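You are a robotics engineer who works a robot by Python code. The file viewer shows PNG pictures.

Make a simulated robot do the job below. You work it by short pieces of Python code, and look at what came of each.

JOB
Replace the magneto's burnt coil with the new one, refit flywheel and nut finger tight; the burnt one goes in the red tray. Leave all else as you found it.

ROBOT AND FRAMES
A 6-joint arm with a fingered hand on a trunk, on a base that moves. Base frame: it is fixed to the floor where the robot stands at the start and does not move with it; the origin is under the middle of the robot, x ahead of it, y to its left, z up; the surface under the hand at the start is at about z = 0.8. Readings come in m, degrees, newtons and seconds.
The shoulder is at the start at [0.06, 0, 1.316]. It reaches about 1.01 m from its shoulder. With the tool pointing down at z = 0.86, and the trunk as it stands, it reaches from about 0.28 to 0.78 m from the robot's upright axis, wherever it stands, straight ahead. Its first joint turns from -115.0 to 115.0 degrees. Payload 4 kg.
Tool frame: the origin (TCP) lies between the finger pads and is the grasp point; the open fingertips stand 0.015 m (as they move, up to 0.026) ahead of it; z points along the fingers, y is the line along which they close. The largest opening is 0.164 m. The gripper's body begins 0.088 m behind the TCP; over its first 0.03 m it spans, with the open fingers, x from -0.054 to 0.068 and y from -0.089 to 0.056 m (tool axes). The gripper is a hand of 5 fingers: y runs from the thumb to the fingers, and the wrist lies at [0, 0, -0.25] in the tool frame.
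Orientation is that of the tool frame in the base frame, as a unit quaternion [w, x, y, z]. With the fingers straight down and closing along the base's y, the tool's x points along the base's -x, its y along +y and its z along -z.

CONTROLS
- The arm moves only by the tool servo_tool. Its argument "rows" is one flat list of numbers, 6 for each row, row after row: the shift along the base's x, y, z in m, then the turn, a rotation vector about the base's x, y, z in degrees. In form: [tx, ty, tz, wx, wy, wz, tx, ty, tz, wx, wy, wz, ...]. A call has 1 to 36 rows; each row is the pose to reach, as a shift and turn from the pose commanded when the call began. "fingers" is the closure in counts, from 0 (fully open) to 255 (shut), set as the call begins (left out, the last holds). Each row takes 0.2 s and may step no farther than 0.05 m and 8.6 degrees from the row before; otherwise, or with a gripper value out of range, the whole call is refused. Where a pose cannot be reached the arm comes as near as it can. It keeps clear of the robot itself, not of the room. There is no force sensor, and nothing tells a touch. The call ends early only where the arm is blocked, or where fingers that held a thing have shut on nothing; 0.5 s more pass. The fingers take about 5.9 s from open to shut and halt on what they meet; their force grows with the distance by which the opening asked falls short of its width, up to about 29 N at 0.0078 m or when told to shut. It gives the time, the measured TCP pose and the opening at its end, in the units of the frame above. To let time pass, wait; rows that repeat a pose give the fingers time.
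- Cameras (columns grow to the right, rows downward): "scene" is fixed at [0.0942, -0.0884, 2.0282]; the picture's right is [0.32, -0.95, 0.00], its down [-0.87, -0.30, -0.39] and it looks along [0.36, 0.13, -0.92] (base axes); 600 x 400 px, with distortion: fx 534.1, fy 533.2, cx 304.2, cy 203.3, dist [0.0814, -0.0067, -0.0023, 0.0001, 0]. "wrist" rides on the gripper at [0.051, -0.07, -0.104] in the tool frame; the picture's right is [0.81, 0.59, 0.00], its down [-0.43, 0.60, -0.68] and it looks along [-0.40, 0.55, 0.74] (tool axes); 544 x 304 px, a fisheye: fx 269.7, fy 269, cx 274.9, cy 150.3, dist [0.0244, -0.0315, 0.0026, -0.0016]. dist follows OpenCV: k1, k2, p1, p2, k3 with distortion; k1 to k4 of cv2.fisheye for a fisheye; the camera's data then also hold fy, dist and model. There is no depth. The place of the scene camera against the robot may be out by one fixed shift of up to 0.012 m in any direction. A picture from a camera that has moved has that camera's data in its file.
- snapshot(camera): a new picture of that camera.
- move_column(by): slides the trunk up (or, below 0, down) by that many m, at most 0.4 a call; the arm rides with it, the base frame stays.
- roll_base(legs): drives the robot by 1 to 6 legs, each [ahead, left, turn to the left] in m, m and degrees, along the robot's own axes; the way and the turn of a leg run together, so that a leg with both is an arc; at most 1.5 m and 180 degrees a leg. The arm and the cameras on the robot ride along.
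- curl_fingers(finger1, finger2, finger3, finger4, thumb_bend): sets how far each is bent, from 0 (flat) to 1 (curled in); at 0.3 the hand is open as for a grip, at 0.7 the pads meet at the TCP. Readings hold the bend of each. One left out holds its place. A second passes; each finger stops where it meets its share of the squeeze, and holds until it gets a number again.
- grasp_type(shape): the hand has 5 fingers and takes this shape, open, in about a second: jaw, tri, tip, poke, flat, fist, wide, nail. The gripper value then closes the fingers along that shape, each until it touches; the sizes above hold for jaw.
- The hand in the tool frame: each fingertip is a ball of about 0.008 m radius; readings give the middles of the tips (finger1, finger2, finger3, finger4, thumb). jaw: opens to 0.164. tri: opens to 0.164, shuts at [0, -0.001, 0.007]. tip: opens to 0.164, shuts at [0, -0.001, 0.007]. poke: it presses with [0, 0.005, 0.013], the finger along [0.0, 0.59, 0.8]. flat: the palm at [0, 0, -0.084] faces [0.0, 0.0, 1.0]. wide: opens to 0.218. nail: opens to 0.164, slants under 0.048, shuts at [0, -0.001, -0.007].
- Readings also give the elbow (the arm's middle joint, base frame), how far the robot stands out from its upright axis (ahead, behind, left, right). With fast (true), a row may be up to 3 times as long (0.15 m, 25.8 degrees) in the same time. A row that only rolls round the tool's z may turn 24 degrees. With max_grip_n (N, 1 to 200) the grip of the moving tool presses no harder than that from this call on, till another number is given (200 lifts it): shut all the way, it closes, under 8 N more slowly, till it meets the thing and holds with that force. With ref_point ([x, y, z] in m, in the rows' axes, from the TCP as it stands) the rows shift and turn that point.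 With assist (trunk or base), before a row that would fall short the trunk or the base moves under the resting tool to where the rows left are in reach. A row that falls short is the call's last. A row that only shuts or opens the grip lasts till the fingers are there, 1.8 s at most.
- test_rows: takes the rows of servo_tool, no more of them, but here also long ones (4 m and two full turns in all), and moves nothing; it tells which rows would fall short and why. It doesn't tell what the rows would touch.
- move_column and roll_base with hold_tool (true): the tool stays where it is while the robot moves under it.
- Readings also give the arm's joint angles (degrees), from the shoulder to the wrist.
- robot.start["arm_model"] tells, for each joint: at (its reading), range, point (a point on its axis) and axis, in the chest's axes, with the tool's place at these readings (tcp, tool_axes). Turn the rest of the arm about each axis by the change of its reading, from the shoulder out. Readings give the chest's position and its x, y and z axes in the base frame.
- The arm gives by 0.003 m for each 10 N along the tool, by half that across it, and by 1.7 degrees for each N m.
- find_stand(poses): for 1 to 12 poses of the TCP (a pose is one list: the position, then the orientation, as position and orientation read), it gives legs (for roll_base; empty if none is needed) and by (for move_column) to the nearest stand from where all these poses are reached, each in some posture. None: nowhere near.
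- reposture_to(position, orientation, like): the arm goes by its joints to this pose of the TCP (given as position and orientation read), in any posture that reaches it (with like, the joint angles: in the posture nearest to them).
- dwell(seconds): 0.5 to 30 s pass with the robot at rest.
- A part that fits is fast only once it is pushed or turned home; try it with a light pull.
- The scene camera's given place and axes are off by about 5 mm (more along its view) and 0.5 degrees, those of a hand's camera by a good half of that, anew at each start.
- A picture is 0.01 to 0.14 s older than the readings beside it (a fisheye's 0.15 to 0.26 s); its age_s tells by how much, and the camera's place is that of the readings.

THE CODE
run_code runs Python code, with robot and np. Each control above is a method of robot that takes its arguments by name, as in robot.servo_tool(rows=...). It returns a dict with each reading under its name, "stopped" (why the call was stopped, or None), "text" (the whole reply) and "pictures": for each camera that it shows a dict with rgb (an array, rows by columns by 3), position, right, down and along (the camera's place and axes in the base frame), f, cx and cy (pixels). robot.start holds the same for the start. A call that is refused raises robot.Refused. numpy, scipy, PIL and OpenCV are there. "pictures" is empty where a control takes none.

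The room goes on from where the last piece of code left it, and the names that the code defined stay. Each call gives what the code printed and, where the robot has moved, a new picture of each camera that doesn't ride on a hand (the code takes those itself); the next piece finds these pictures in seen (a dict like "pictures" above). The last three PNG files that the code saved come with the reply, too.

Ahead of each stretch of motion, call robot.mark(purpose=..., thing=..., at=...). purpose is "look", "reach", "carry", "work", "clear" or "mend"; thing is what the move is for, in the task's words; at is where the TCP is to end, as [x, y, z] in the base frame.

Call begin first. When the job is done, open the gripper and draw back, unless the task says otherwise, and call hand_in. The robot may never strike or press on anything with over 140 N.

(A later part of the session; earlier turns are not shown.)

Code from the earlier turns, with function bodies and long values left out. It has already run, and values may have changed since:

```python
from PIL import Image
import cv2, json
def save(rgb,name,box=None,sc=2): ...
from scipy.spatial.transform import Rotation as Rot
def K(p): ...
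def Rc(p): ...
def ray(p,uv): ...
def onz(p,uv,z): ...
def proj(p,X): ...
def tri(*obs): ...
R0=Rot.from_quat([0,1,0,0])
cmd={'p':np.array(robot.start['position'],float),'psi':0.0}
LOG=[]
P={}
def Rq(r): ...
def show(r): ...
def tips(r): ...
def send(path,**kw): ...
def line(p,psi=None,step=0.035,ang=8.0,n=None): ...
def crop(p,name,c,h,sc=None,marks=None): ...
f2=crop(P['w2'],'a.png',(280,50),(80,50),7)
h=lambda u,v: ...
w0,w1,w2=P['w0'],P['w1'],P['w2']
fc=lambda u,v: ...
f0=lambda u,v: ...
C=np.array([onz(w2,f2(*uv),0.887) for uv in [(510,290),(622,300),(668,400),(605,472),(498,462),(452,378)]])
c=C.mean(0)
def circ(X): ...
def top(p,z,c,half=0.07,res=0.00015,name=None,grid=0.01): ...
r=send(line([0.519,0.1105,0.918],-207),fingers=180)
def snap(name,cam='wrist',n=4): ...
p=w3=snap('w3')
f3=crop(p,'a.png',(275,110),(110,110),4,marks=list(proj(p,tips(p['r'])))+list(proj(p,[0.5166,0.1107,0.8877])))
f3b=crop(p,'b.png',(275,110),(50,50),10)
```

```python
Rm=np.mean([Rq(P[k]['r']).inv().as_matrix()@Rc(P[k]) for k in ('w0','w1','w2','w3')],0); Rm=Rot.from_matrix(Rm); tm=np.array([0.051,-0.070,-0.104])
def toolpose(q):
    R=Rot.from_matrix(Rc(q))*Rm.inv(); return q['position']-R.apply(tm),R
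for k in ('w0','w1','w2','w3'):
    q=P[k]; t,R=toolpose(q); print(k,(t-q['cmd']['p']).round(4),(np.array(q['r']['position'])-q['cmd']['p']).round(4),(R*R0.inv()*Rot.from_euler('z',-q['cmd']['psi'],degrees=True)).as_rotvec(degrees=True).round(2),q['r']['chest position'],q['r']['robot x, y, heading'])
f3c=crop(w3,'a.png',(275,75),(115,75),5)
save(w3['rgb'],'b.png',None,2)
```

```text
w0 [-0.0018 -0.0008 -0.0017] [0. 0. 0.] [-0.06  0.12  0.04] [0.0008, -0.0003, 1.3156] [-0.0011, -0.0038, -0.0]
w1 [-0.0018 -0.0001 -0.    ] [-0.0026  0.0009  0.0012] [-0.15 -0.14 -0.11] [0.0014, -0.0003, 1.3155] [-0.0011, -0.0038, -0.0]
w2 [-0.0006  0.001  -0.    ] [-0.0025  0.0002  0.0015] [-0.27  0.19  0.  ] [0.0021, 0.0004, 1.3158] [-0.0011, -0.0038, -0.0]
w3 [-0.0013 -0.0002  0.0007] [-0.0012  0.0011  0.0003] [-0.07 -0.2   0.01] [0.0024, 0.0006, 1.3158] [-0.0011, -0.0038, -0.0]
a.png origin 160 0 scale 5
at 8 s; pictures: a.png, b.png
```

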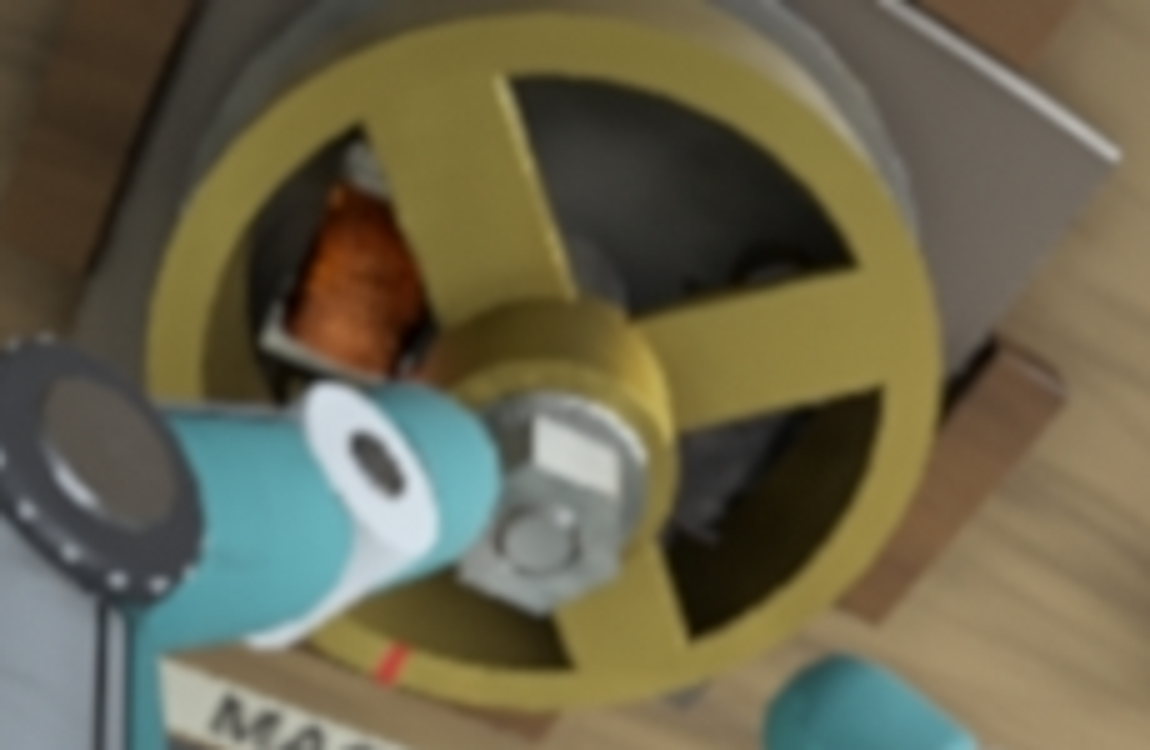

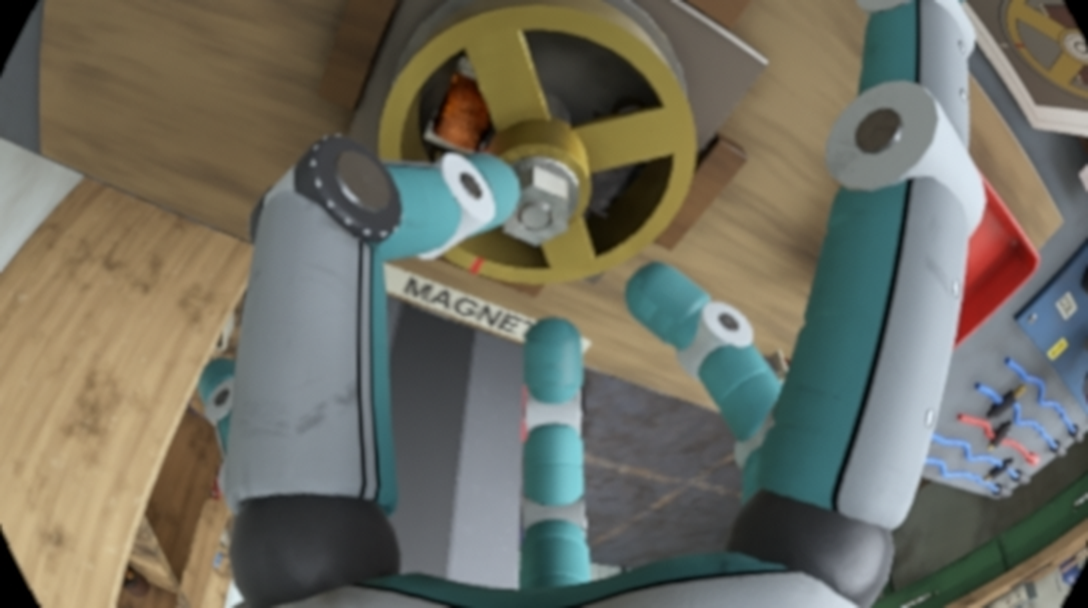

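```python
from scipy.optimize import least_squares
def basepose(q):
    t,R=toolpose(q); t2=np.array(q['r']['position']); R2=Rq(q['r'])
    return (t+t2)/2, Rot.from_rotvec((R2*R.inv()).as_rotvec()/2)*R
def mkcam(q,m,d=np.zeros(6)):
    t,R=basepose(q); t=t+d[:3]; R=Rot.from_rotvec(d[3:])*R
    M=(R*Rot.from_rotvec(m[3:])*Rm).as_matrix(); c=dict(q); c.update(position=t+R.apply(tm+m[:3]),right=M[:,0],down=M[:,1],along=M[:,2],t=t,R=R); return c
def toolcam(q,m):
    M=(Rot.from_rotvec(m[3:])*Rm).as_matrix(); c=dict(q); c.update(position=tm+m[:3],right=M[:,0],down=M[:,1],along=M[:,2]); return c
OBS=[]
def add(k,f,d,s=0.5):
    for n,uv in d.items(): OBS.append((k,n,np.array(f(*uv)),s))
add('w2',f2,{('win',135,-1):(208,62),('win',135,1):(192,220),('win',225,-1):(336,565),('win',225,1):(472,617),('win',315,-1):(868,490),('win',315,1):(947,366),('ax','zn'):(559,384)})
add('w3',f3c,{('win',45,1):(361,120),('win',45,-1):(507,77),('win',315,1):(861,267),('win',315,-1):(885,385),('win',225,1):(691,644),('win',225,-1):(575,669),('ax','zn'):(539,538),'pc':(1121,157)})
add('w2',h,{'pc':(727,130),'lab1':(439,256),'lab2':(417,263)},0.7)
add('w3',h,{'bf':(1062,224),'lab1':(591,343)},0.8)
add('w1',h,{'pc':(831,166),'bf':(522,345)},0.7)
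add('w1',fc,{'eL':(700,250),'eR':(240,472)},0.5)
add('w0',f0,{'pc':(122,724),'eL':(318,298),'eR':(229,175),('ax','zn'):(413,915),('win',225,1):(408,765),('win',315,-1):(283,824)},0.8)
add('w0',h,{'bf':(371,224)},0.7)
TIP=[('w3',4,f3c(418,468)),('w3',2,f3(447,687)),('w3',1,f3(650,584)),('w2',2,h(553,383)),('w2',1,h(717,305)),('w2',4,h(426,121)),('w1',2,h(552,420)),('w1',1,h(768,322)),('w1',4,h(366,62)),('w0',2,h(551,448))]
G=dict(cx=.5166,cy=.1107,zw=.853,ri=.048,al=.2,th=0.,zn=.887)
def model(n,g,F):
    if isinstance(n,str): return F[n]
    if n[0]=='win':
        a=np.radians(n[1])+n[2]*g['al']+g['th']; return np.array([g['cx']+g['ri']*np.cos(a),g['cy']+g['ri']*np.sin(a),g['zw']])
    if n[0]=='ax': return np.array([g['cx'],g['cy'],g[n[1]]])
def BA(usetips=True,verbose=True):
    global MNT,CAM,GG,FF
    V=sorted({o[0] for o in OBS}); Fn=sorted({o[1] for o in OBS if isinstance(o[1],str)})
    F0=[tri(*[(P[o[0]],o[2]) for o in OBS if o[1]==n])[0] for n in Fn]; gk=list(G)
    def un(x):
        m=x[:6]; d=x[6:6+6*len(V)].reshape(-1,6); g=dict(zip(gk,x[6+6*len(V):])); F=dict(zip(Fn,x[6+6*len(V)+len(gk):].reshape(-1,3)))
        return m,d,g,F,{k:mkcam(P[k],m,d[i]) for i,k in enumerate(V)}
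    def res(x):
        m,d,g,F,C=un(x); r=[(proj(C[k],model(n,g,F))[0]-uv)/s for k,n,uv,s in OBS]
        if usetips: r+=[(proj(toolcam(P[k],m),P[k]['r']['fingertips'][i])[0]-uv)/1.5 for k,i,uv in TIP]
        r+=[m[:3]/.003,m[3:]/.005,d[:,:3].ravel()/.0006,d[:,3:].ravel()/.0015]
        return np.concatenate(r)
    x0=np.r_[np.zeros(6+6*len(V)),list(G.values()),np.ravel(F0)]
    s=least_squares(res,x0,x_scale=.001,loss='soft_l1',f_scale=2); MNT,d,GG,FF,CAM=un(s.x); sd=np.sqrt(np.diag(np.linalg.pinv(s.jac.T@s.jac)))
    print('cost',round(s.cost,1),'n',len(s.fun)-len(x0),'mount mm',(MNT[:3]*1e3).round(1),np.degrees(MNT[3:]).round(2),'sd',(sd[:3]*1e3).round(1))
    print({k:(round(float(v),4),round(float(e),4)) for (k,v),e in zip(GG.items(),sd[6+6*len(V):])}); print({k:v.round(4).tolist() for k,v in FF.items()})
    if verbose:
        for i,k in enumerate(V): print(k,'tcp-cmd',((CAM[k]['t']-P[k]['cmd']['p'])*1e3).round(1))
        print('big',[(OBS[i][0],OBS[i][1],s.fun[2*i:2*i+2].round(1)) for i in range(len(OBS)) if np.abs(s.fun[2*i:2*i+2]).max()>2])
        if usetips: print((s.fun[2*len(OBS):2*len(OBS)+2*len(TIP)]*1.5).round(1))
BA(False); BA(True)
```

```text
cost 58.2 n 37 mount mm [ 1.9 -2.1 -0. ] [-0.23 -0.09 -0.06] sd [1.3 1.5 3. ]
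{'cx': (0.5181, 0.001), 'cy': (0.1144, 0.001), 'zw': (0.8602, 0.0037), 'ri': (0.0464, 0.0005), 'al': (0.2003, 0.0029), 'th': (-0.0105, 0.0059), 'zn': (0.892, 0.0035)}
{'bf': [0.6465, -0.2116, 0.8145], 'eL': [0.4418, -0.081, 0.8306], 'eR': [0.4424, -0.1261, 0.8291], 'lab1': [0.4065, 0.0238, 0.8144], 'lab2': [0.2074, -0.1748, 0.5072], 'pc': [0.585, 0.0462, 0.8185]}
w0 tcp-cmd [-0.9 -0.1 -0.7]
w1 tcp-cmd [-2.3 -0.1  0.5]
w2 tcp-cmd [-1.5  1.6  0.2]
w3 tcp-cmd [-1.2 -0.2  1. ]
big [('w2', ('win', 135, -1), array([ 2.2, -0.9])), ('w2', ('win', 135, 1), array([-9.5, -4.8])), ('w3', 'bf', array([ 2.6, -0.6])), ('w0', ('win', 225, 1), array([ 2.2, -0.7]))]
cost 68.9 n 57 mount mm [ 0.5 -3.9 -1.1] [-0.24  0.05 -0.28] sd [0.6 0.6 0.8]
{'cx': (0.5171, 0.0007), 'cy': (0.1156, 0.0007), 'zw': (0.8593, 0.0016), 'ri': (0.0468, 0.0004), 'al': (0.2002, 0.0029), 'th': (-0.0073, 0.0051), 'zn': (0.8915, 0.0013)}
{'bf': [0.6471, -0.2121, 0.8139], 'eL': [0.4409, -0.0818, 0.8302], 'eR': [0.4416, -0.1271, 0.8288], 'lab1': [0.4052, 0.024, 0.8133], 'lab2': [-1.1324, -1.636, -1.7701], 'pc': [0.585, 0.0468, 0.8173]}
w0 tcp-cmd [-1.1 -0.1 -0.7]
w1 tcp-cmd [-2.1 -0.1  0.5]
w2 tcp-cmd [-1.3  1.9  0.2]
w3 tcp-cmd [-1.4 -0.3  0.9]
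big [('w2', ('win', 135, -1), array([ 2.1, -1.2])), ('w2', ('win', 135, 1), array([-9.6, -5. ])), ('w0', ('win', 225, 1), array([ 2.4, -0.9]))]
[-2.7  0.1 -1.   2.5  4.7  1.3 -0.9 -0.7 -0.5 -0.9 -1.7 -0.6  0.7 -1.7
  0.1  0.3  1.   0.5  0.3 -1.3]
at 8 s; pictures: none, as the robot has not moved
```

```python
OBS=[o for o in OBS if not(o[1]=='lab2' or (o[0]=='w2' and o[1]==('win',135,1)))]
_m0=model
def model(n,g,F):
    if not isinstance(n,str) and n[0]=='hex':
        a=np.radians(n[1])+g['hth']; return np.array([g['cx']+g['hr']*np.cos(a),g['cy']+g['hr']*np.sin(a),g[n[2]]])
    return _m0(n,g,F)
G.update(hth=0.,hr=.011,ht=.891,hb=.882)
add('w3',f3b,{('hex',34,'hb'):(420,228),('hex',-26,'hb'):(590,300),('hex',34,'ht'):(416,330),('hex',-26,'ht'):(588,397),('hex',-86,'ht'):(588,545),('hex',-146,'ht'):(430,637),('hex',154,'ht'):(264,557)})
add('w2',f2,{('hex',a,'ht'):uv for a,uv in zip([94,34,-26,-86,-146,154],[(510,290),(622,300),(668,397),(605,474),(498,464),(450,378)])})
BA(True)
c3=CAM['w3']; a=np.linspace(0,2*np.pi,48)
def ring(r,z,c=None): c=(GG['cx'],GG['cy']) if c is None else c; return np.c_[c[0]+r*np.cos(np.linspace(0,2*np.pi,48)),c[1]+r*np.sin(np.linspace(0,2*np.pi,48)),np.full(48,z)]
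for z in (0.874,0.877,0.880,0.883): print(z,'hub',circ(np.array([onz(c3,f3b(*uv),z) for uv in [(280,175),(440,120),(600,175),(700,330),(670,480)]])),'fl',circ(np.array([onz(c3,f3b(*uv),z) for uv in [(340,230),(460,205),(570,250),(640,350),(612,470)]])))
crop(w3,'a.png',(275,90),(70,70),7,marks=np.r_[proj(c3,ring(.0172,.879)),proj(c3,ring(.0135,GG['hb'])),proj(c3,ring(.0172,GG['zw'])),proj(c3,ring(.055,GG['zw']))]);
```

```text
cost 67.8 n 78 mount mm [ 0.7 -3.7 -1.2] [-0.11 -0.08 -0.33] sd [0.6 0.6 0.8]
{'cx': (0.5165, 0.0006), 'cy': (0.1158, 0.0006), 'zw': (0.8585, 0.0015), 'ri': (0.0472, 0.0004), 'al': (0.1984, 0.0029), 'th': (-0.0048, 0.0051), 'zn': (0.8912, 0.0013), 'hth': (-0.0411, 0.0124), 'hr': (0.011, 0.0001), 'ht': (0.8919, 0.0012), 'hb': (0.8808, 0.0014)}
{'bf': [0.6483, -0.2124, 0.8127], 'eL': [0.4409, -0.0822, 0.8295], 'eR': [0.4417, -0.1275, 0.8283], 'lab1': [0.4043, 0.0233, 0.8122], 'pc': [0.5851, 0.0468, 0.8163]}
w0 tcp-cmd [-1.3 -0.2 -0.7]
w1 tcp-cmd [-2.   0.   0.5]
w2 tcp-cmd [-1.3  1.6 -0. ]
w3 tcp-cmd [-1.4 -0.2  1.2]
big [('w2', ('win', 135, -1), array([ 0.2, -2.1])), ('w3', 'bf', array([ 2. , -0.3])), ('w0', ('ax', 'zn'), array([0.1, 2.3])), ('w0', ('win', 225, 1), array([ 2.8, -1. ])), ('w3', ('hex', -146, 'ht'), array([ 2.8, -1.1])), ('w3', ('hex', 154, 'ht'), array([3.1, 2.2])), ('w2', ('hex', 94, 'ht'), array([2.4, 0.2])), ('w2', ('hex', 34, 'ht'), array([2.3, 1.4]))]
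[-2.8 -0.  -1.2  2.5  4.6  1.4 -1.1 -0.7 -0.7 -0.7 -1.6 -0.7  0.5 -1.7
 -0.1  0.5  1.2  0.4  0.1 -1.3]
0.874 hub (array([0.5141, 0.1142]), np.float64(0.0174), np.float64(0.00031)) fl (array([0.513 , 0.1135]), np.float64(0.0131), np.float64(0.00011))
0.877 hub (array([0.5157, 0.115 ]), np.float64(0.0171), np.float64(0.00031)) fl (array([0.5147, 0.1143]), np.float64(0.0129), np.float64(0.00011))
0.88 hub (array([0.5174, 0.1158]), np.float64(0.0167), np.float64(0.0003)) fl (array([0.5163, 0.1151]), np.float64(0.0126), np.float64(0.00011))
0.883 hub (array([0.519 , 0.1166]), np.float64(0.0164), np.float64(0.0003)) fl (array([0.518 , 0.1159]), np.float64(0.0124), np.float64(0.0001))
a.png origin 205 20 scale 7
at 8 s; pictures: a.png
```

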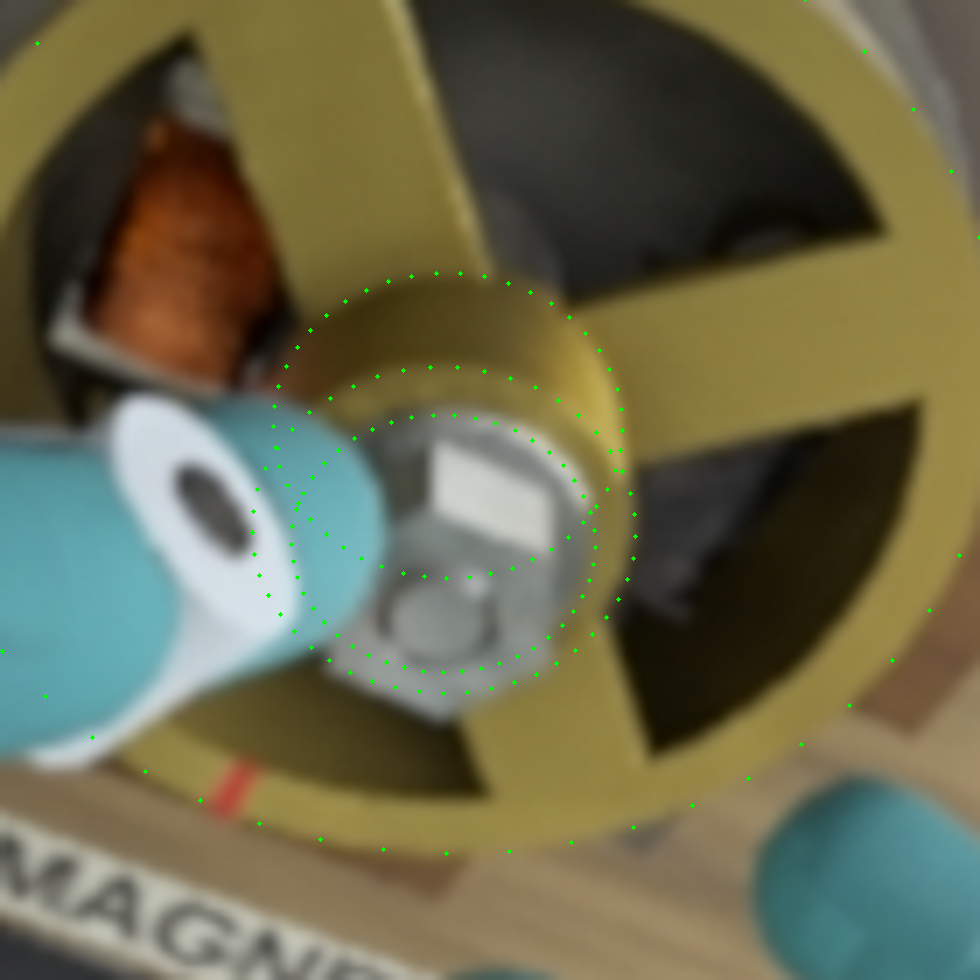

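```python
robot.mark(purpose='reach',thing='flywheel nut',at=[0.5165,0.116,0.8945])
r=send(line([0.518,0.116,0.8938],-208,n=3),fingers=205)
w4=snap('w4'); c4=mkcam(w4,MNT); print(r['fingertips'], c4['t'])
hx=[model(('hex',a,'ht'),GG,FF) for a in range(34,394,60)]+[model(('ax','zn'),GG,FF)]
f4=crop(w4,'a.png',(275,125),(80,80),6,marks=np.r_[proj(c4,hx),proj(toolcam(w4,MNT),r['fingertips'])])
print(proj(toolcam(w4,MNT),[[0,0,0.003]]),proj(c4,hx[-1]))
```

```text
t 9.7 pos [0.5165, 0.115, 0.8955] cmd [0.518  0.116  0.8938] -208.0 rerr [-0.19  0.17 -0.13] w 0.0334 j [-14.3, 49.9, 0.0, 110.2, -0.5, 19.9, 132.9] stop None
[[0.1079, -0.0349, -0.0072], [0.0106, 0.0154, 0.0023], [-0.0113, 0.0156, 0.0031], [-0.111, -0.0358, -0.009], [-0.0004, -0.018, 0.0033]] [0.51645319 0.11553545 0.89474154]
a.png origin 195 45 scale 6
[[276.84006483 136.07394867]] [[276.50071222 135.11584536]]
at 10 s; pictures: scene, a.png
```

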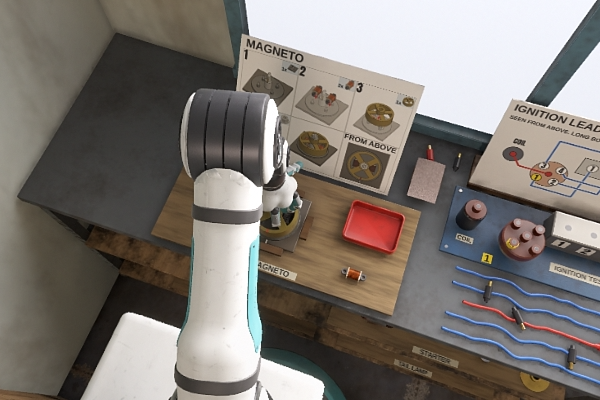

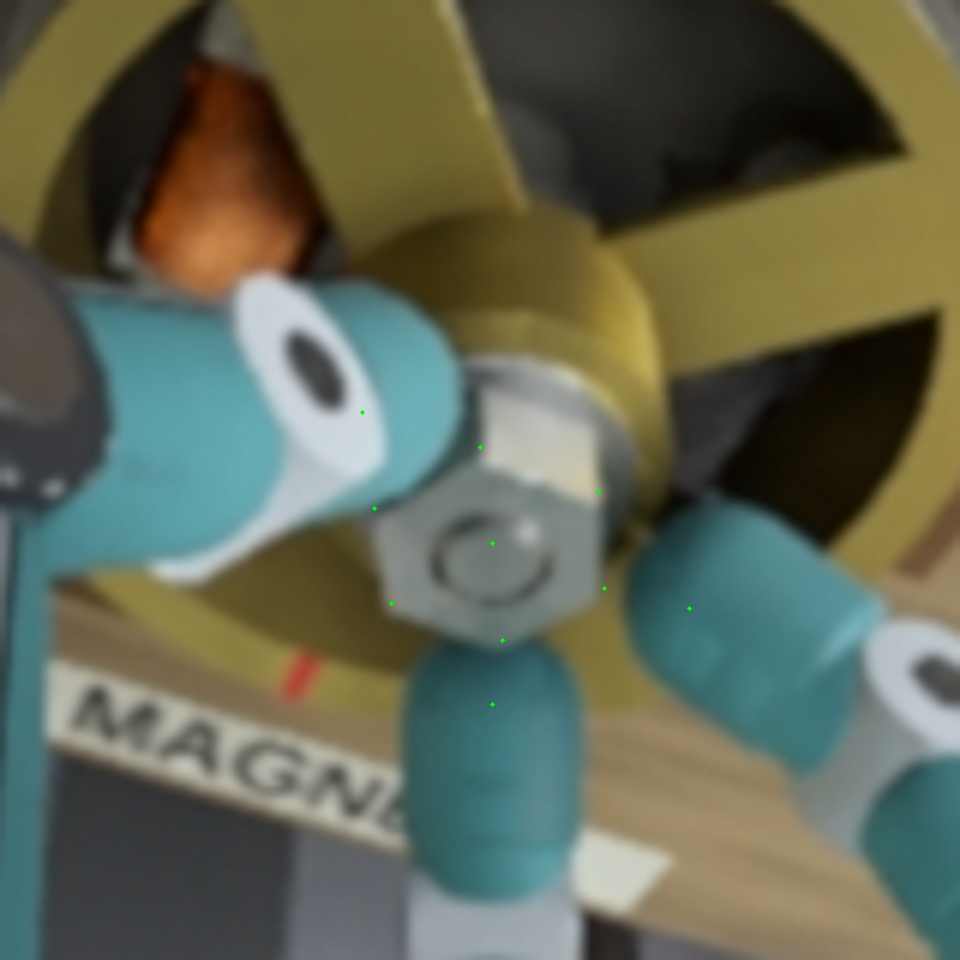

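```python
def rest(s=0.5):
    r=robot.dwell(seconds=s); LOG.append((dict(cmd),r)); show(r); print(r['fingertips'],r['bend']); return r
r=rest()
w4=snap('w4'); c4=mkcam(w4,MNT)
f4=crop(w4,'a.png',(275,125),(80,80),6,marks=np.r_[proj(c4,hx),proj(toolcam(w4,MNT),r['fingertips'])])
f4c=crop(w4,'b.png',(275,100),(110,100),5)
```

```text
t 10.2 pos [0.5161, 0.1146, 0.8952] cmd [0.518  0.116  0.8938] -208.0 rerr [-0.19  0.17 -0.13] w 0.0303 j [-14.3, 49.9, 0.0, 110.2, -0.5, 19.9, 132.9] stop None
[[0.1135, -0.0377, -0.0111], [0.0143, 0.0206, 0.0063], [-0.0153, 0.0201, 0.0071], [-0.1123, -0.0365, -0.0108], [-0.0002, -0.0255, 0.0078]] [0.0, 0.61, 0.62, 0.0, 0.63]
a.png origin 195 45 scale 6
b.png origin 165 0 scale 5
at 10 s; pictures: scene, a.png, b.png
```

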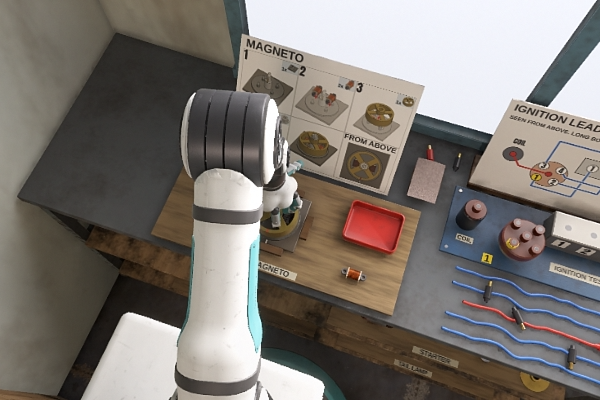

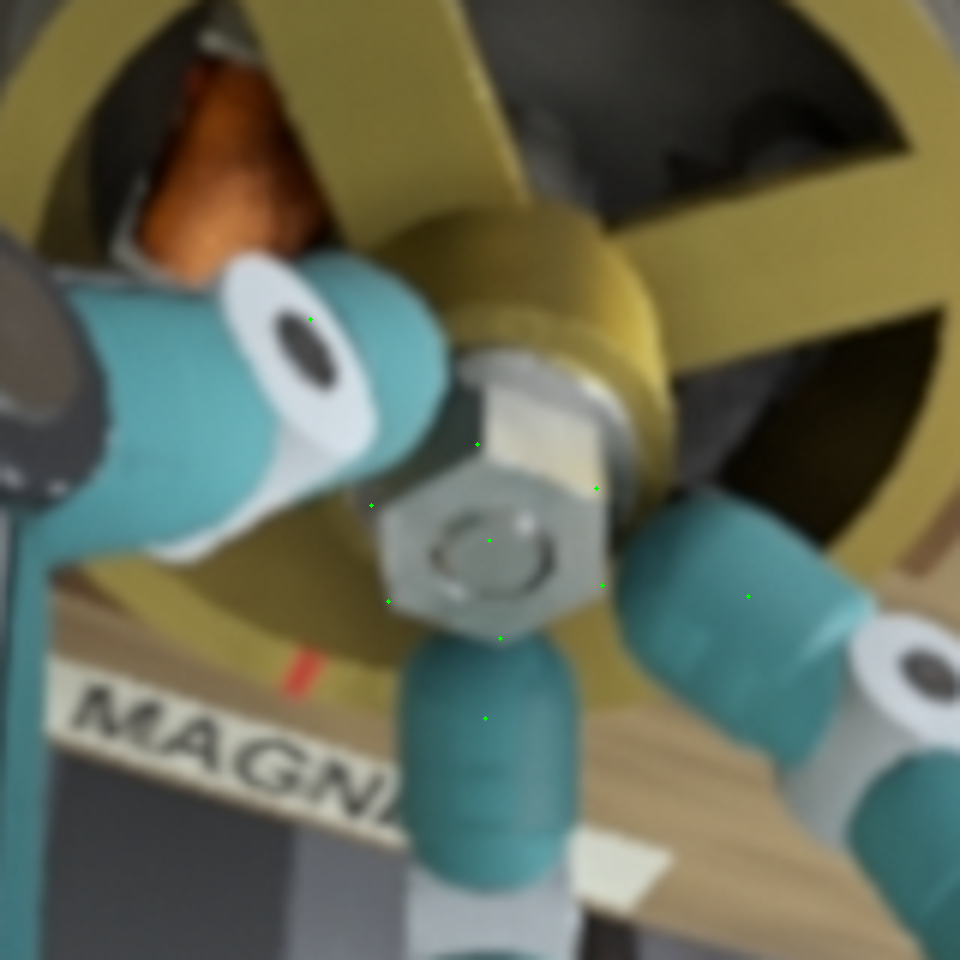

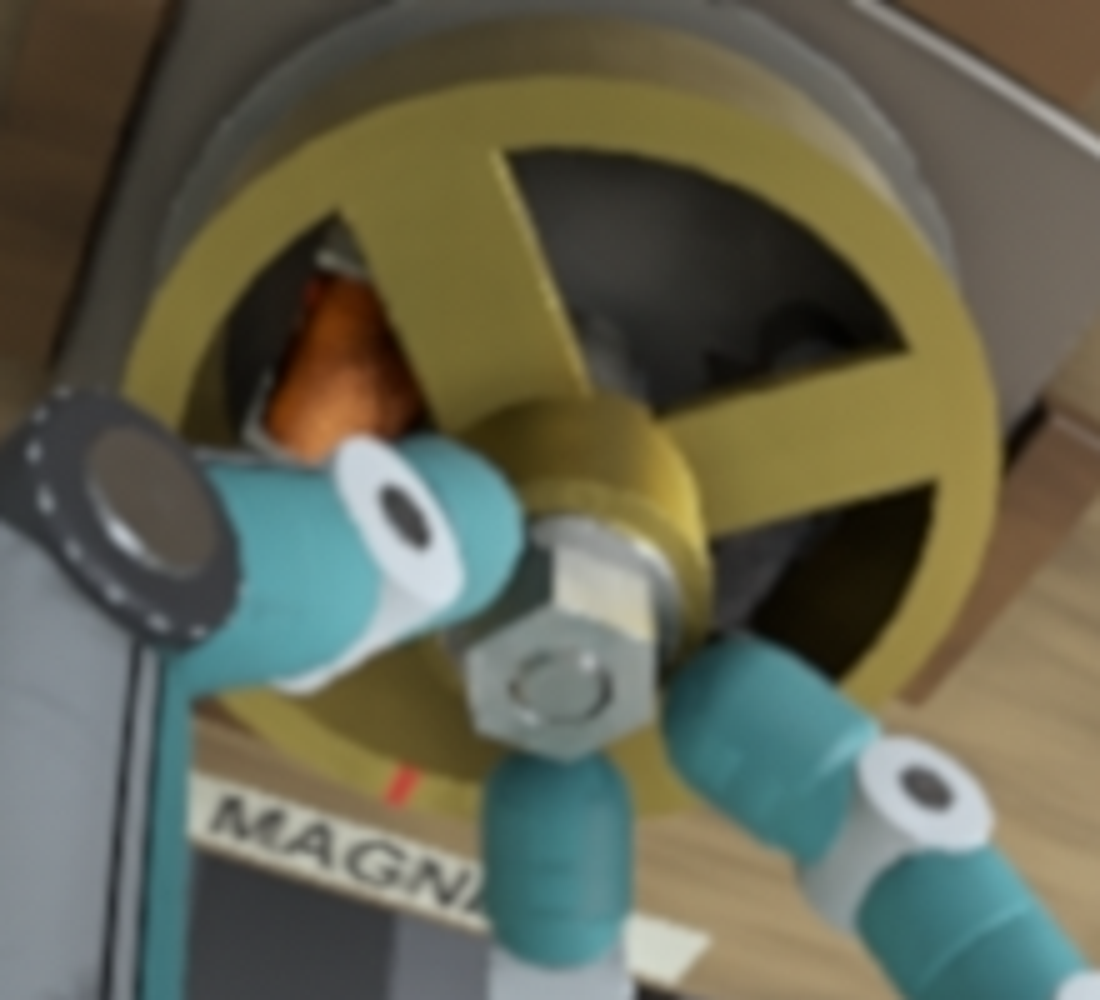

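```python
add('w4',f4c,{('win',45,1):(338,209),('win',45,-1):(503,153),('win',315,1):(910,349),('win',315,-1):(938,480)})
add('w4',f4,{('ax','zn'):(492,553),('hex',34,'hb'):(484,387),('hex',-26,'hb'):(598,432),('hex',34,'ht'):(484,456),('hex',-26,'ht'):(603,502),('hex',-86,'ht'):(608,597),('hex',-146,'ht'):(503,647),('hex',154,'ht'):(391,605),('hex',94,'ht'):(379,515)})
BA(True,False)
def grip(f,n=None):
    kw={} if n is None else dict(max_grip_n=n)
    r=send(line(cmd['p']),fingers=f,**kw); print(r['fingertips'],r['bend']); return r
robot.mark(purpose='reach',thing='flywheel nut',at=[0.5165,0.116,0.8945])
r=grip(255,20)
w5=snap('w5'); c5=mkcam(w5,MNT)
f5=crop(w5,'a.png',(275,125),(80,80),6,marks=np.r_[proj(toolcam(w5,MNT),r['fingertips'])])
```

```text
cost 76.7 n 104 mount mm [ 0.7 -3.9 -1. ] [-0.21 -0.09 -0.35] sd [0.6 0.6 0.8]
{'cx': (0.5164, 0.0006), 'cy': (0.1155, 0.0006), 'zw': (0.8595, 0.0013), 'ri': (0.047, 0.0004), 'al': (0.2001, 0.0022), 'th': (0.0004, 0.0043), 'zn': (0.8918, 0.0011), 'hth': (-0.0537, 0.0083), 'hr': (0.011, 0.0001), 'ht': (0.8923, 0.001), 'hb': (0.8821, 0.0011)}
{'bf': [0.6485, -0.2121, 0.813], 'eL': [0.441, -0.0821, 0.8301], 'eR': [0.4418, -0.1273, 0.8288], 'lab1': [0.4044, 0.0226, 0.8128], 'pc': [0.5848, 0.0468, 0.8171]}
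t 11.7 pos [0.5161, 0.1148, 0.8956] cmd [0.518  0.116  0.8938] -208.0 rerr [-0.42  0.22 -0.13] w 0.0183 j [-14.4, 49.9, 0.0, 110.2, -1.1, 20.0, 133.5] stop None
[[0.1038, -0.0344, -0.004], [0.0095, 0.0138, 0.0078], [-0.0095, 0.0133, 0.007], [-0.1039, -0.0336, -0.0025], [0.0, -0.0181, 0.0067]] [0.12, 0.65, 0.66, 0.14, 0.65]
a.png origin 195 45 scale 6
at 12 s; pictures: scene, a.png
```

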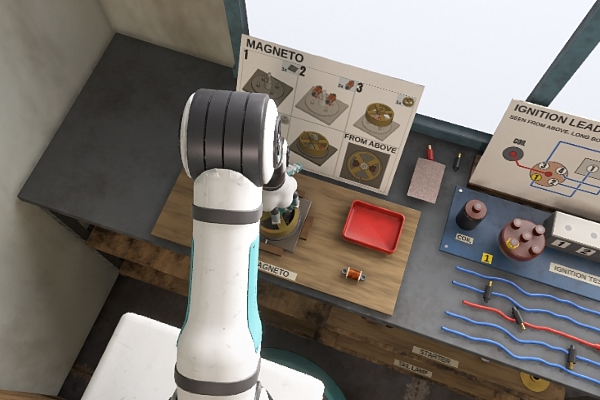

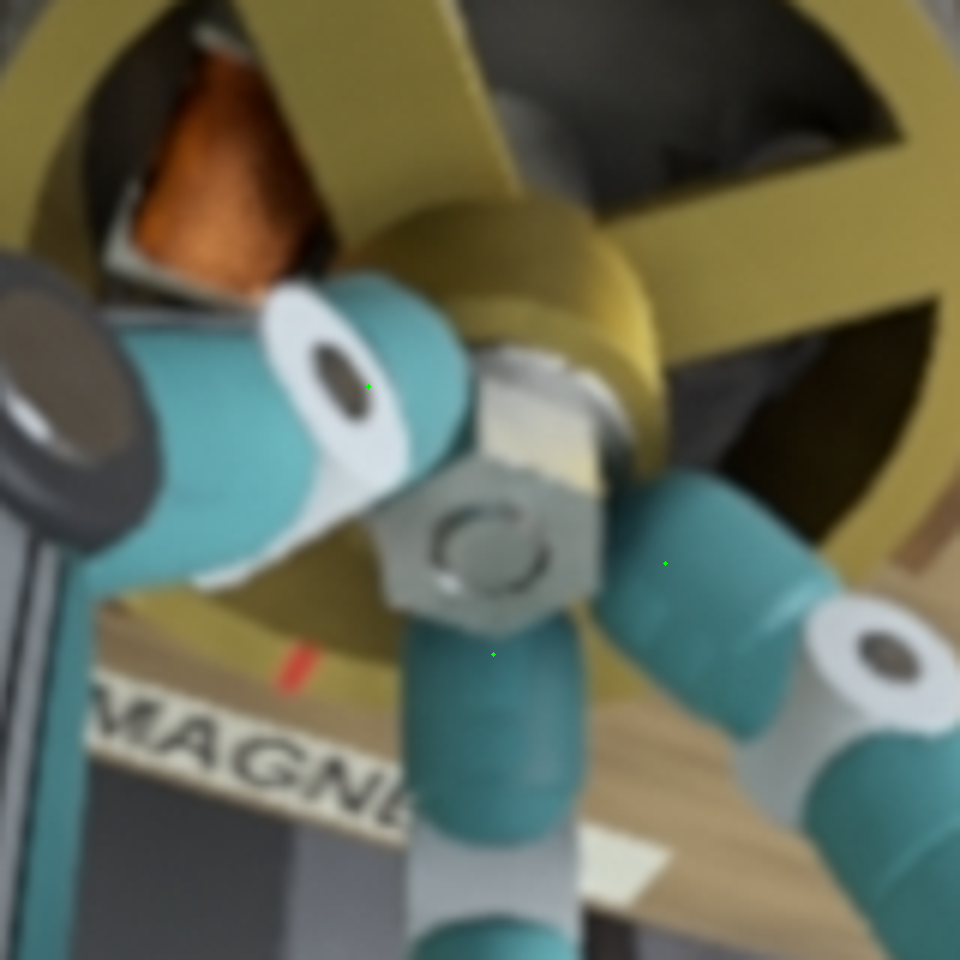

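```python
robot.mark(purpose='work',thing='flywheel nut',at=[0.5165,0.116,0.8945])
r=send(line(cmd['p'],-88,ang=12)); print(r['fingertips'])
w6=snap('w6')
f6=crop(w6,'a.png',(275,125),(80,80),6,marks=np.r_[proj(toolcam(w6,MNT),r['fingertips'])])
f6c=crop(w6,'b.png',(275,100),(110,100),5)
```

```text
t 14.2 pos [0.5146, 0.1121, 0.8926] cmd [0.518  0.116  0.8938] -88.0 rerr [-0.34  0.64  0.11] w 0.0158 j [-13.9, 50.2, 0.0, 110.2, -0.3, 20.1, 12.0] stop None
[[0.1001, -0.0333, -0.0001], [-0.0081, 0.0127, 0.0026], [-0.008, -0.0025, -0.0006], [-0.0889, -0.0288, 0.0047], [-0.0004, -0.0088, 0.0022]]
a.png origin 195 45 scale 6
b.png origin 165 0 scale 5
at 14 s; pictures: scene, a.png, b.png
```

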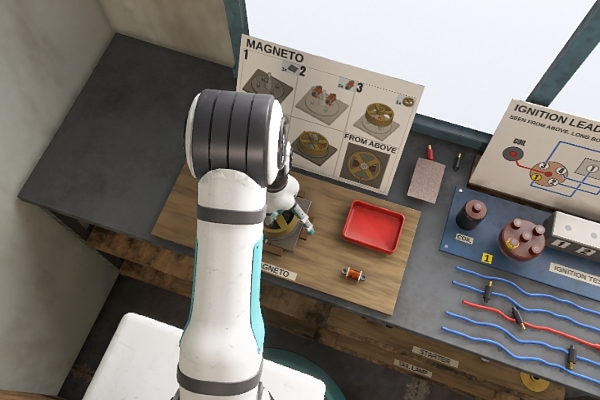

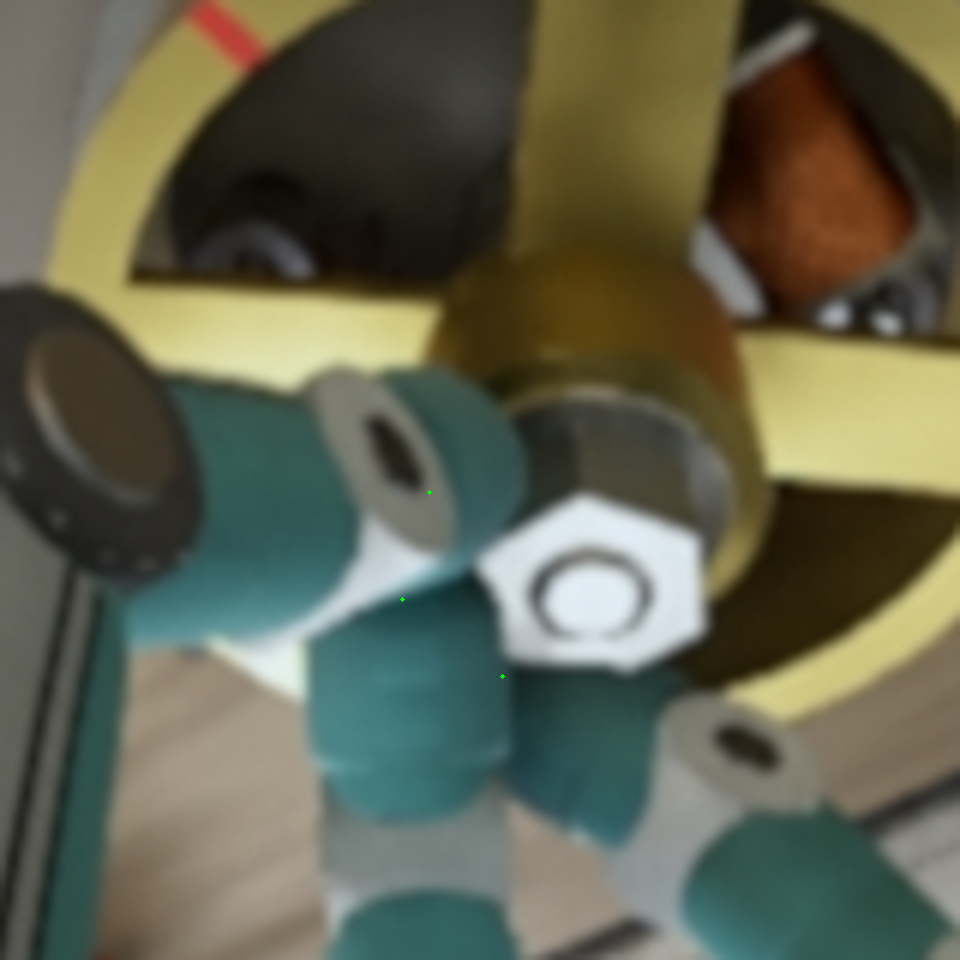

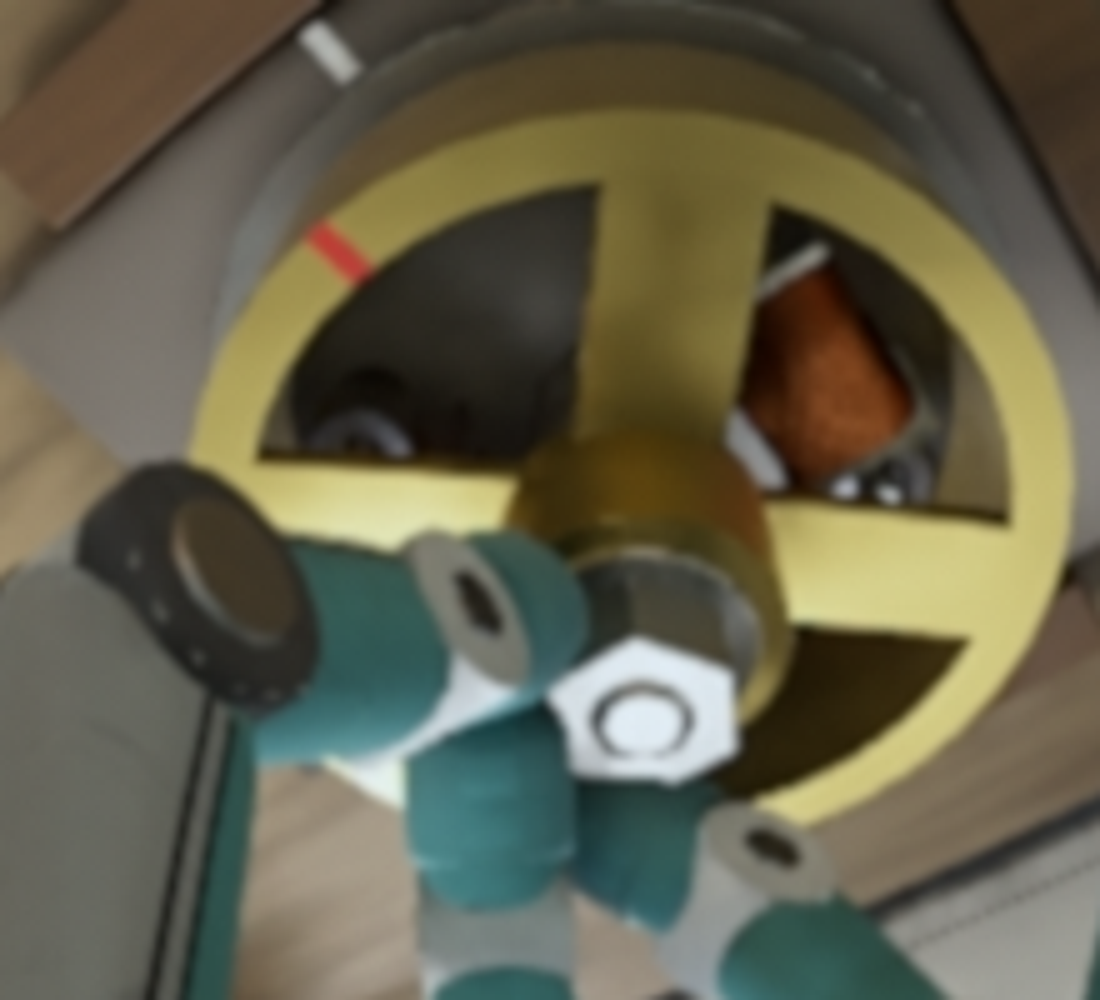

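```python
def locate(q,obs,prior=(0.003,0.01)):
    def res(d):
        c=mkcam(q,MNT,d); return np.concatenate([(proj(c,X)[0]-np.array(uv))/.5 for X,uv in obs]+[d[:3]/prior[0],d[3:]/prior[1]])
    s=least_squares(res,np.zeros(6),x_scale=.001); c=mkcam(q,MNT,s.x); print('locate',(s.x[:3]*1e3).round(1),np.degrees(s.x[3:]).round(2),'cost',round(s.cost,1),'tcp',c['t'].round(4)); return c
W=lambda a,s:model(('win',a,s),GG,FF)
c6=locate(w6,[(W(135,1),f6c(603,182)),(W(135,-1),f6c(772,201)),(W(225,-1),f6c(255,462)),(W(45,1),f6c(1012,527)),(W(45,-1),f6c(975,640))],(0.002,0.003))
def hexfit(c,uvs):
    def res(x):
        a=x[3]+np.radians(60)*np.array([k for k,uv in uvs]); X=np.c_[x[0]+.011*np.cos(a),x[1]+.011*np.sin(a),np.full(len(a),x[2])]
        return np.r_[(proj(c,X)-np.array([uv for k,uv in uvs])).ravel()/.5,(x[0]-GG['cx'])/.0002,(x[1]-GG['cy'])/.0002]
    X=onz(c,uvs[0][1],.893); s=least_squares(res,[GG['cx'],GG['cy'],.893,np.arctan2(X[1]-GG['cy'],X[0]-GG['cx'])],x_scale=.001); print(s.x[:3].round(4),np.degrees(s.x[3])%60,s.cost)
hexfit(c6,[(0,f6(583,493)),(-1,f6(700,530)),(-2,f6(709,630)),(-3,f6(615,676)),(-4,f6(503,660)),(-5,f6(476,562))])
print(onz(c6,f6(591,594),GG['zn']), 34+np.degrees(GG['hth']))
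print(r['text'])
save(w6['rgb'],'a.png',None,2)
crop(w1,'b.png',(510,120),(34,50),10)
```

```text
locate [-3.  -0.9 -2.2] [ 0.47 -0.4  -2.79] cost 318.4 tcp [0.5104 0.1102 0.8903]
[0.5169 0.1161 0.8914] 34.06577927335019 19.187439519326915
[0.5162896  0.11603799 0.89178835] 30.925771826298522
time_s: 14.2
position: [0.5146, 0.1121, 0.8926]
orientation: [-0.002, 0.694, 0.72, -0.006]
width: 0.0158
shape: tri
bend: [0.17, 0.72, 0.74, 0.27, 0.66]
fingertips: [[0.1001, -0.0333, -0.0001], [-0.0081, 0.0127, 0.0026], [-0.008, -0.0025, -0.0006], [-0.0889, -0.0288, 0.0047], [-0.0004, -0.0088, 0.0022]]
joint angles: [-13.9, 50.2, 0.0, 110.2, -0.3, 20.1, 12.0]
elbow: [0.3449, 0.0711, 1.5117]
joints allow a turn about the tool's z of: [160.0, -180.0]
trunk travel left (down, up): [-0.844, 0.146]
robot x, y, heading: [-0.001, -0.0039, -0.0]
stands out: [0.571, 0.308, 0.308, 0.308]
chest position: [0.0022, -0.0004, 1.3144]
chest axes: [[1.0, -0.0003, -0.0017], [0.0003, 1.0, 0.0002], [0.0017, -0.0002, 1.0]]
b.png origin 476 70 scale 10
at 14 s; pictures: a.png, b.png
```

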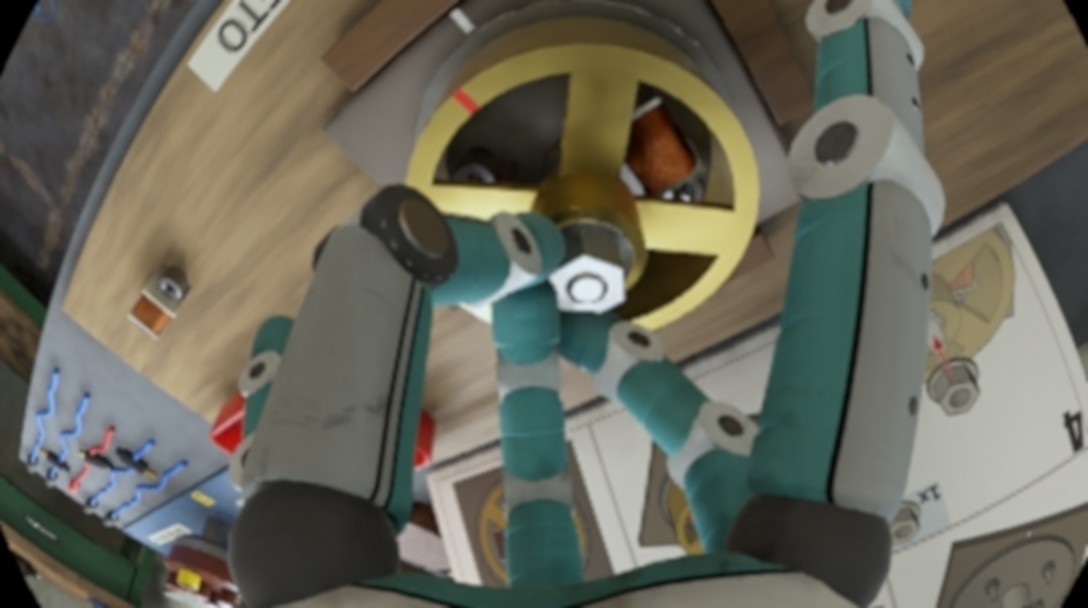

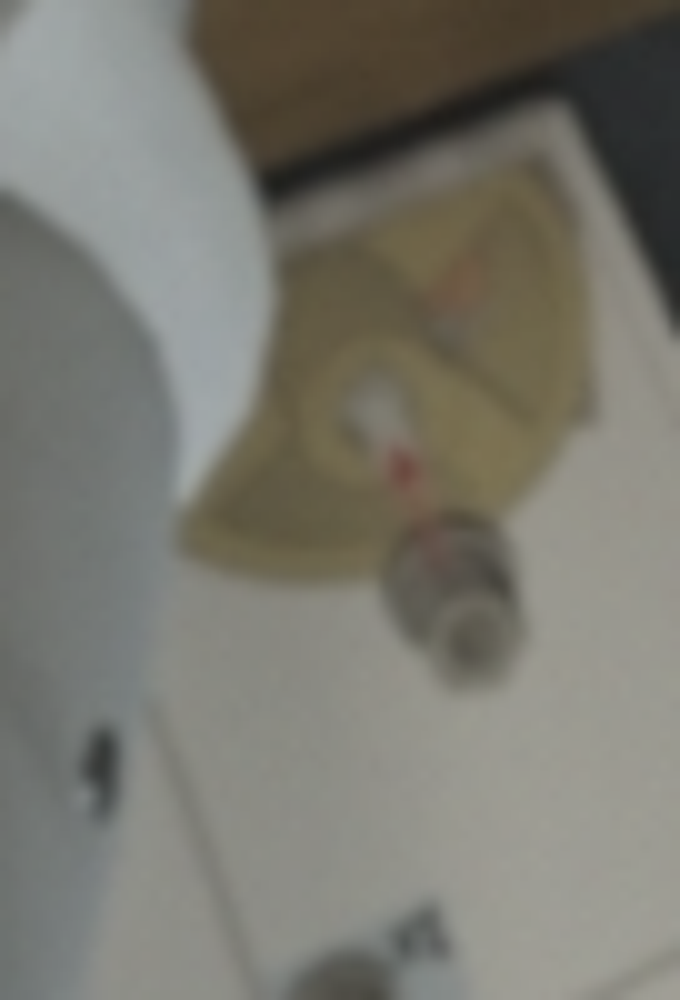

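```python
def locate(q,obs,v=True):
    pr=np.array([.005,.005,.002,.004,.004,.2])
    def res(d):
        c=mkcam(q,MNT,d); return np.concatenate([(proj(c,X)[0]-np.array(uv))/.5 for X,uv in obs]+[d/pr])
    s=least_squares(res,np.zeros(6),x_scale=.001); c=mkcam(q,MNT,s.x); 
    if v: print('locate',(s.x[:3]*1e3).round(1),np.degrees(s.x[3:]).round(2),'cost',round(s.cost,1),'tcp',c['t'].round(4))
    return c
c6=locate(w6,[(W(135,1),f6c(603,182)),(W(135,-1),f6c(772,201)),(W(225,-1),f6c(255,462)),(W(45,1),f6c(1012,527)),(W(45,-1),f6c(975,640))])
hexfit(c6,[(0,f6(583,493)),(-1,f6(700,530)),(-2,f6(709,630)),(-3,f6(615,676)),(-4,f6(503,660)),(-5,f6(476,562))])
cc=(GG['cx'],GG['cy'])
A=top(c6,.8923,cc,.02,.00008); B=top(CAM['w4'],.8923,cc,.02,.00008); Image.fromarray(np.hstack([B,A])).save('a.png')
top(mkcam(w6,MNT),.817,cc,.11,.00022,name='b.png'); top(CAM['w3'],.817,cc,.11,.00022,name='c.png');
```

```text
locate [-4.5 -1.  -1.9] [ 0.04  0.01 -6.61] cost 5.7 tcp [0.5089 0.1101 0.8907]
[0.5164 0.1154 0.8908] 30.464895634174923 8.6128000995799
at 14 s; pictures: a.png, b.png, c.png
```

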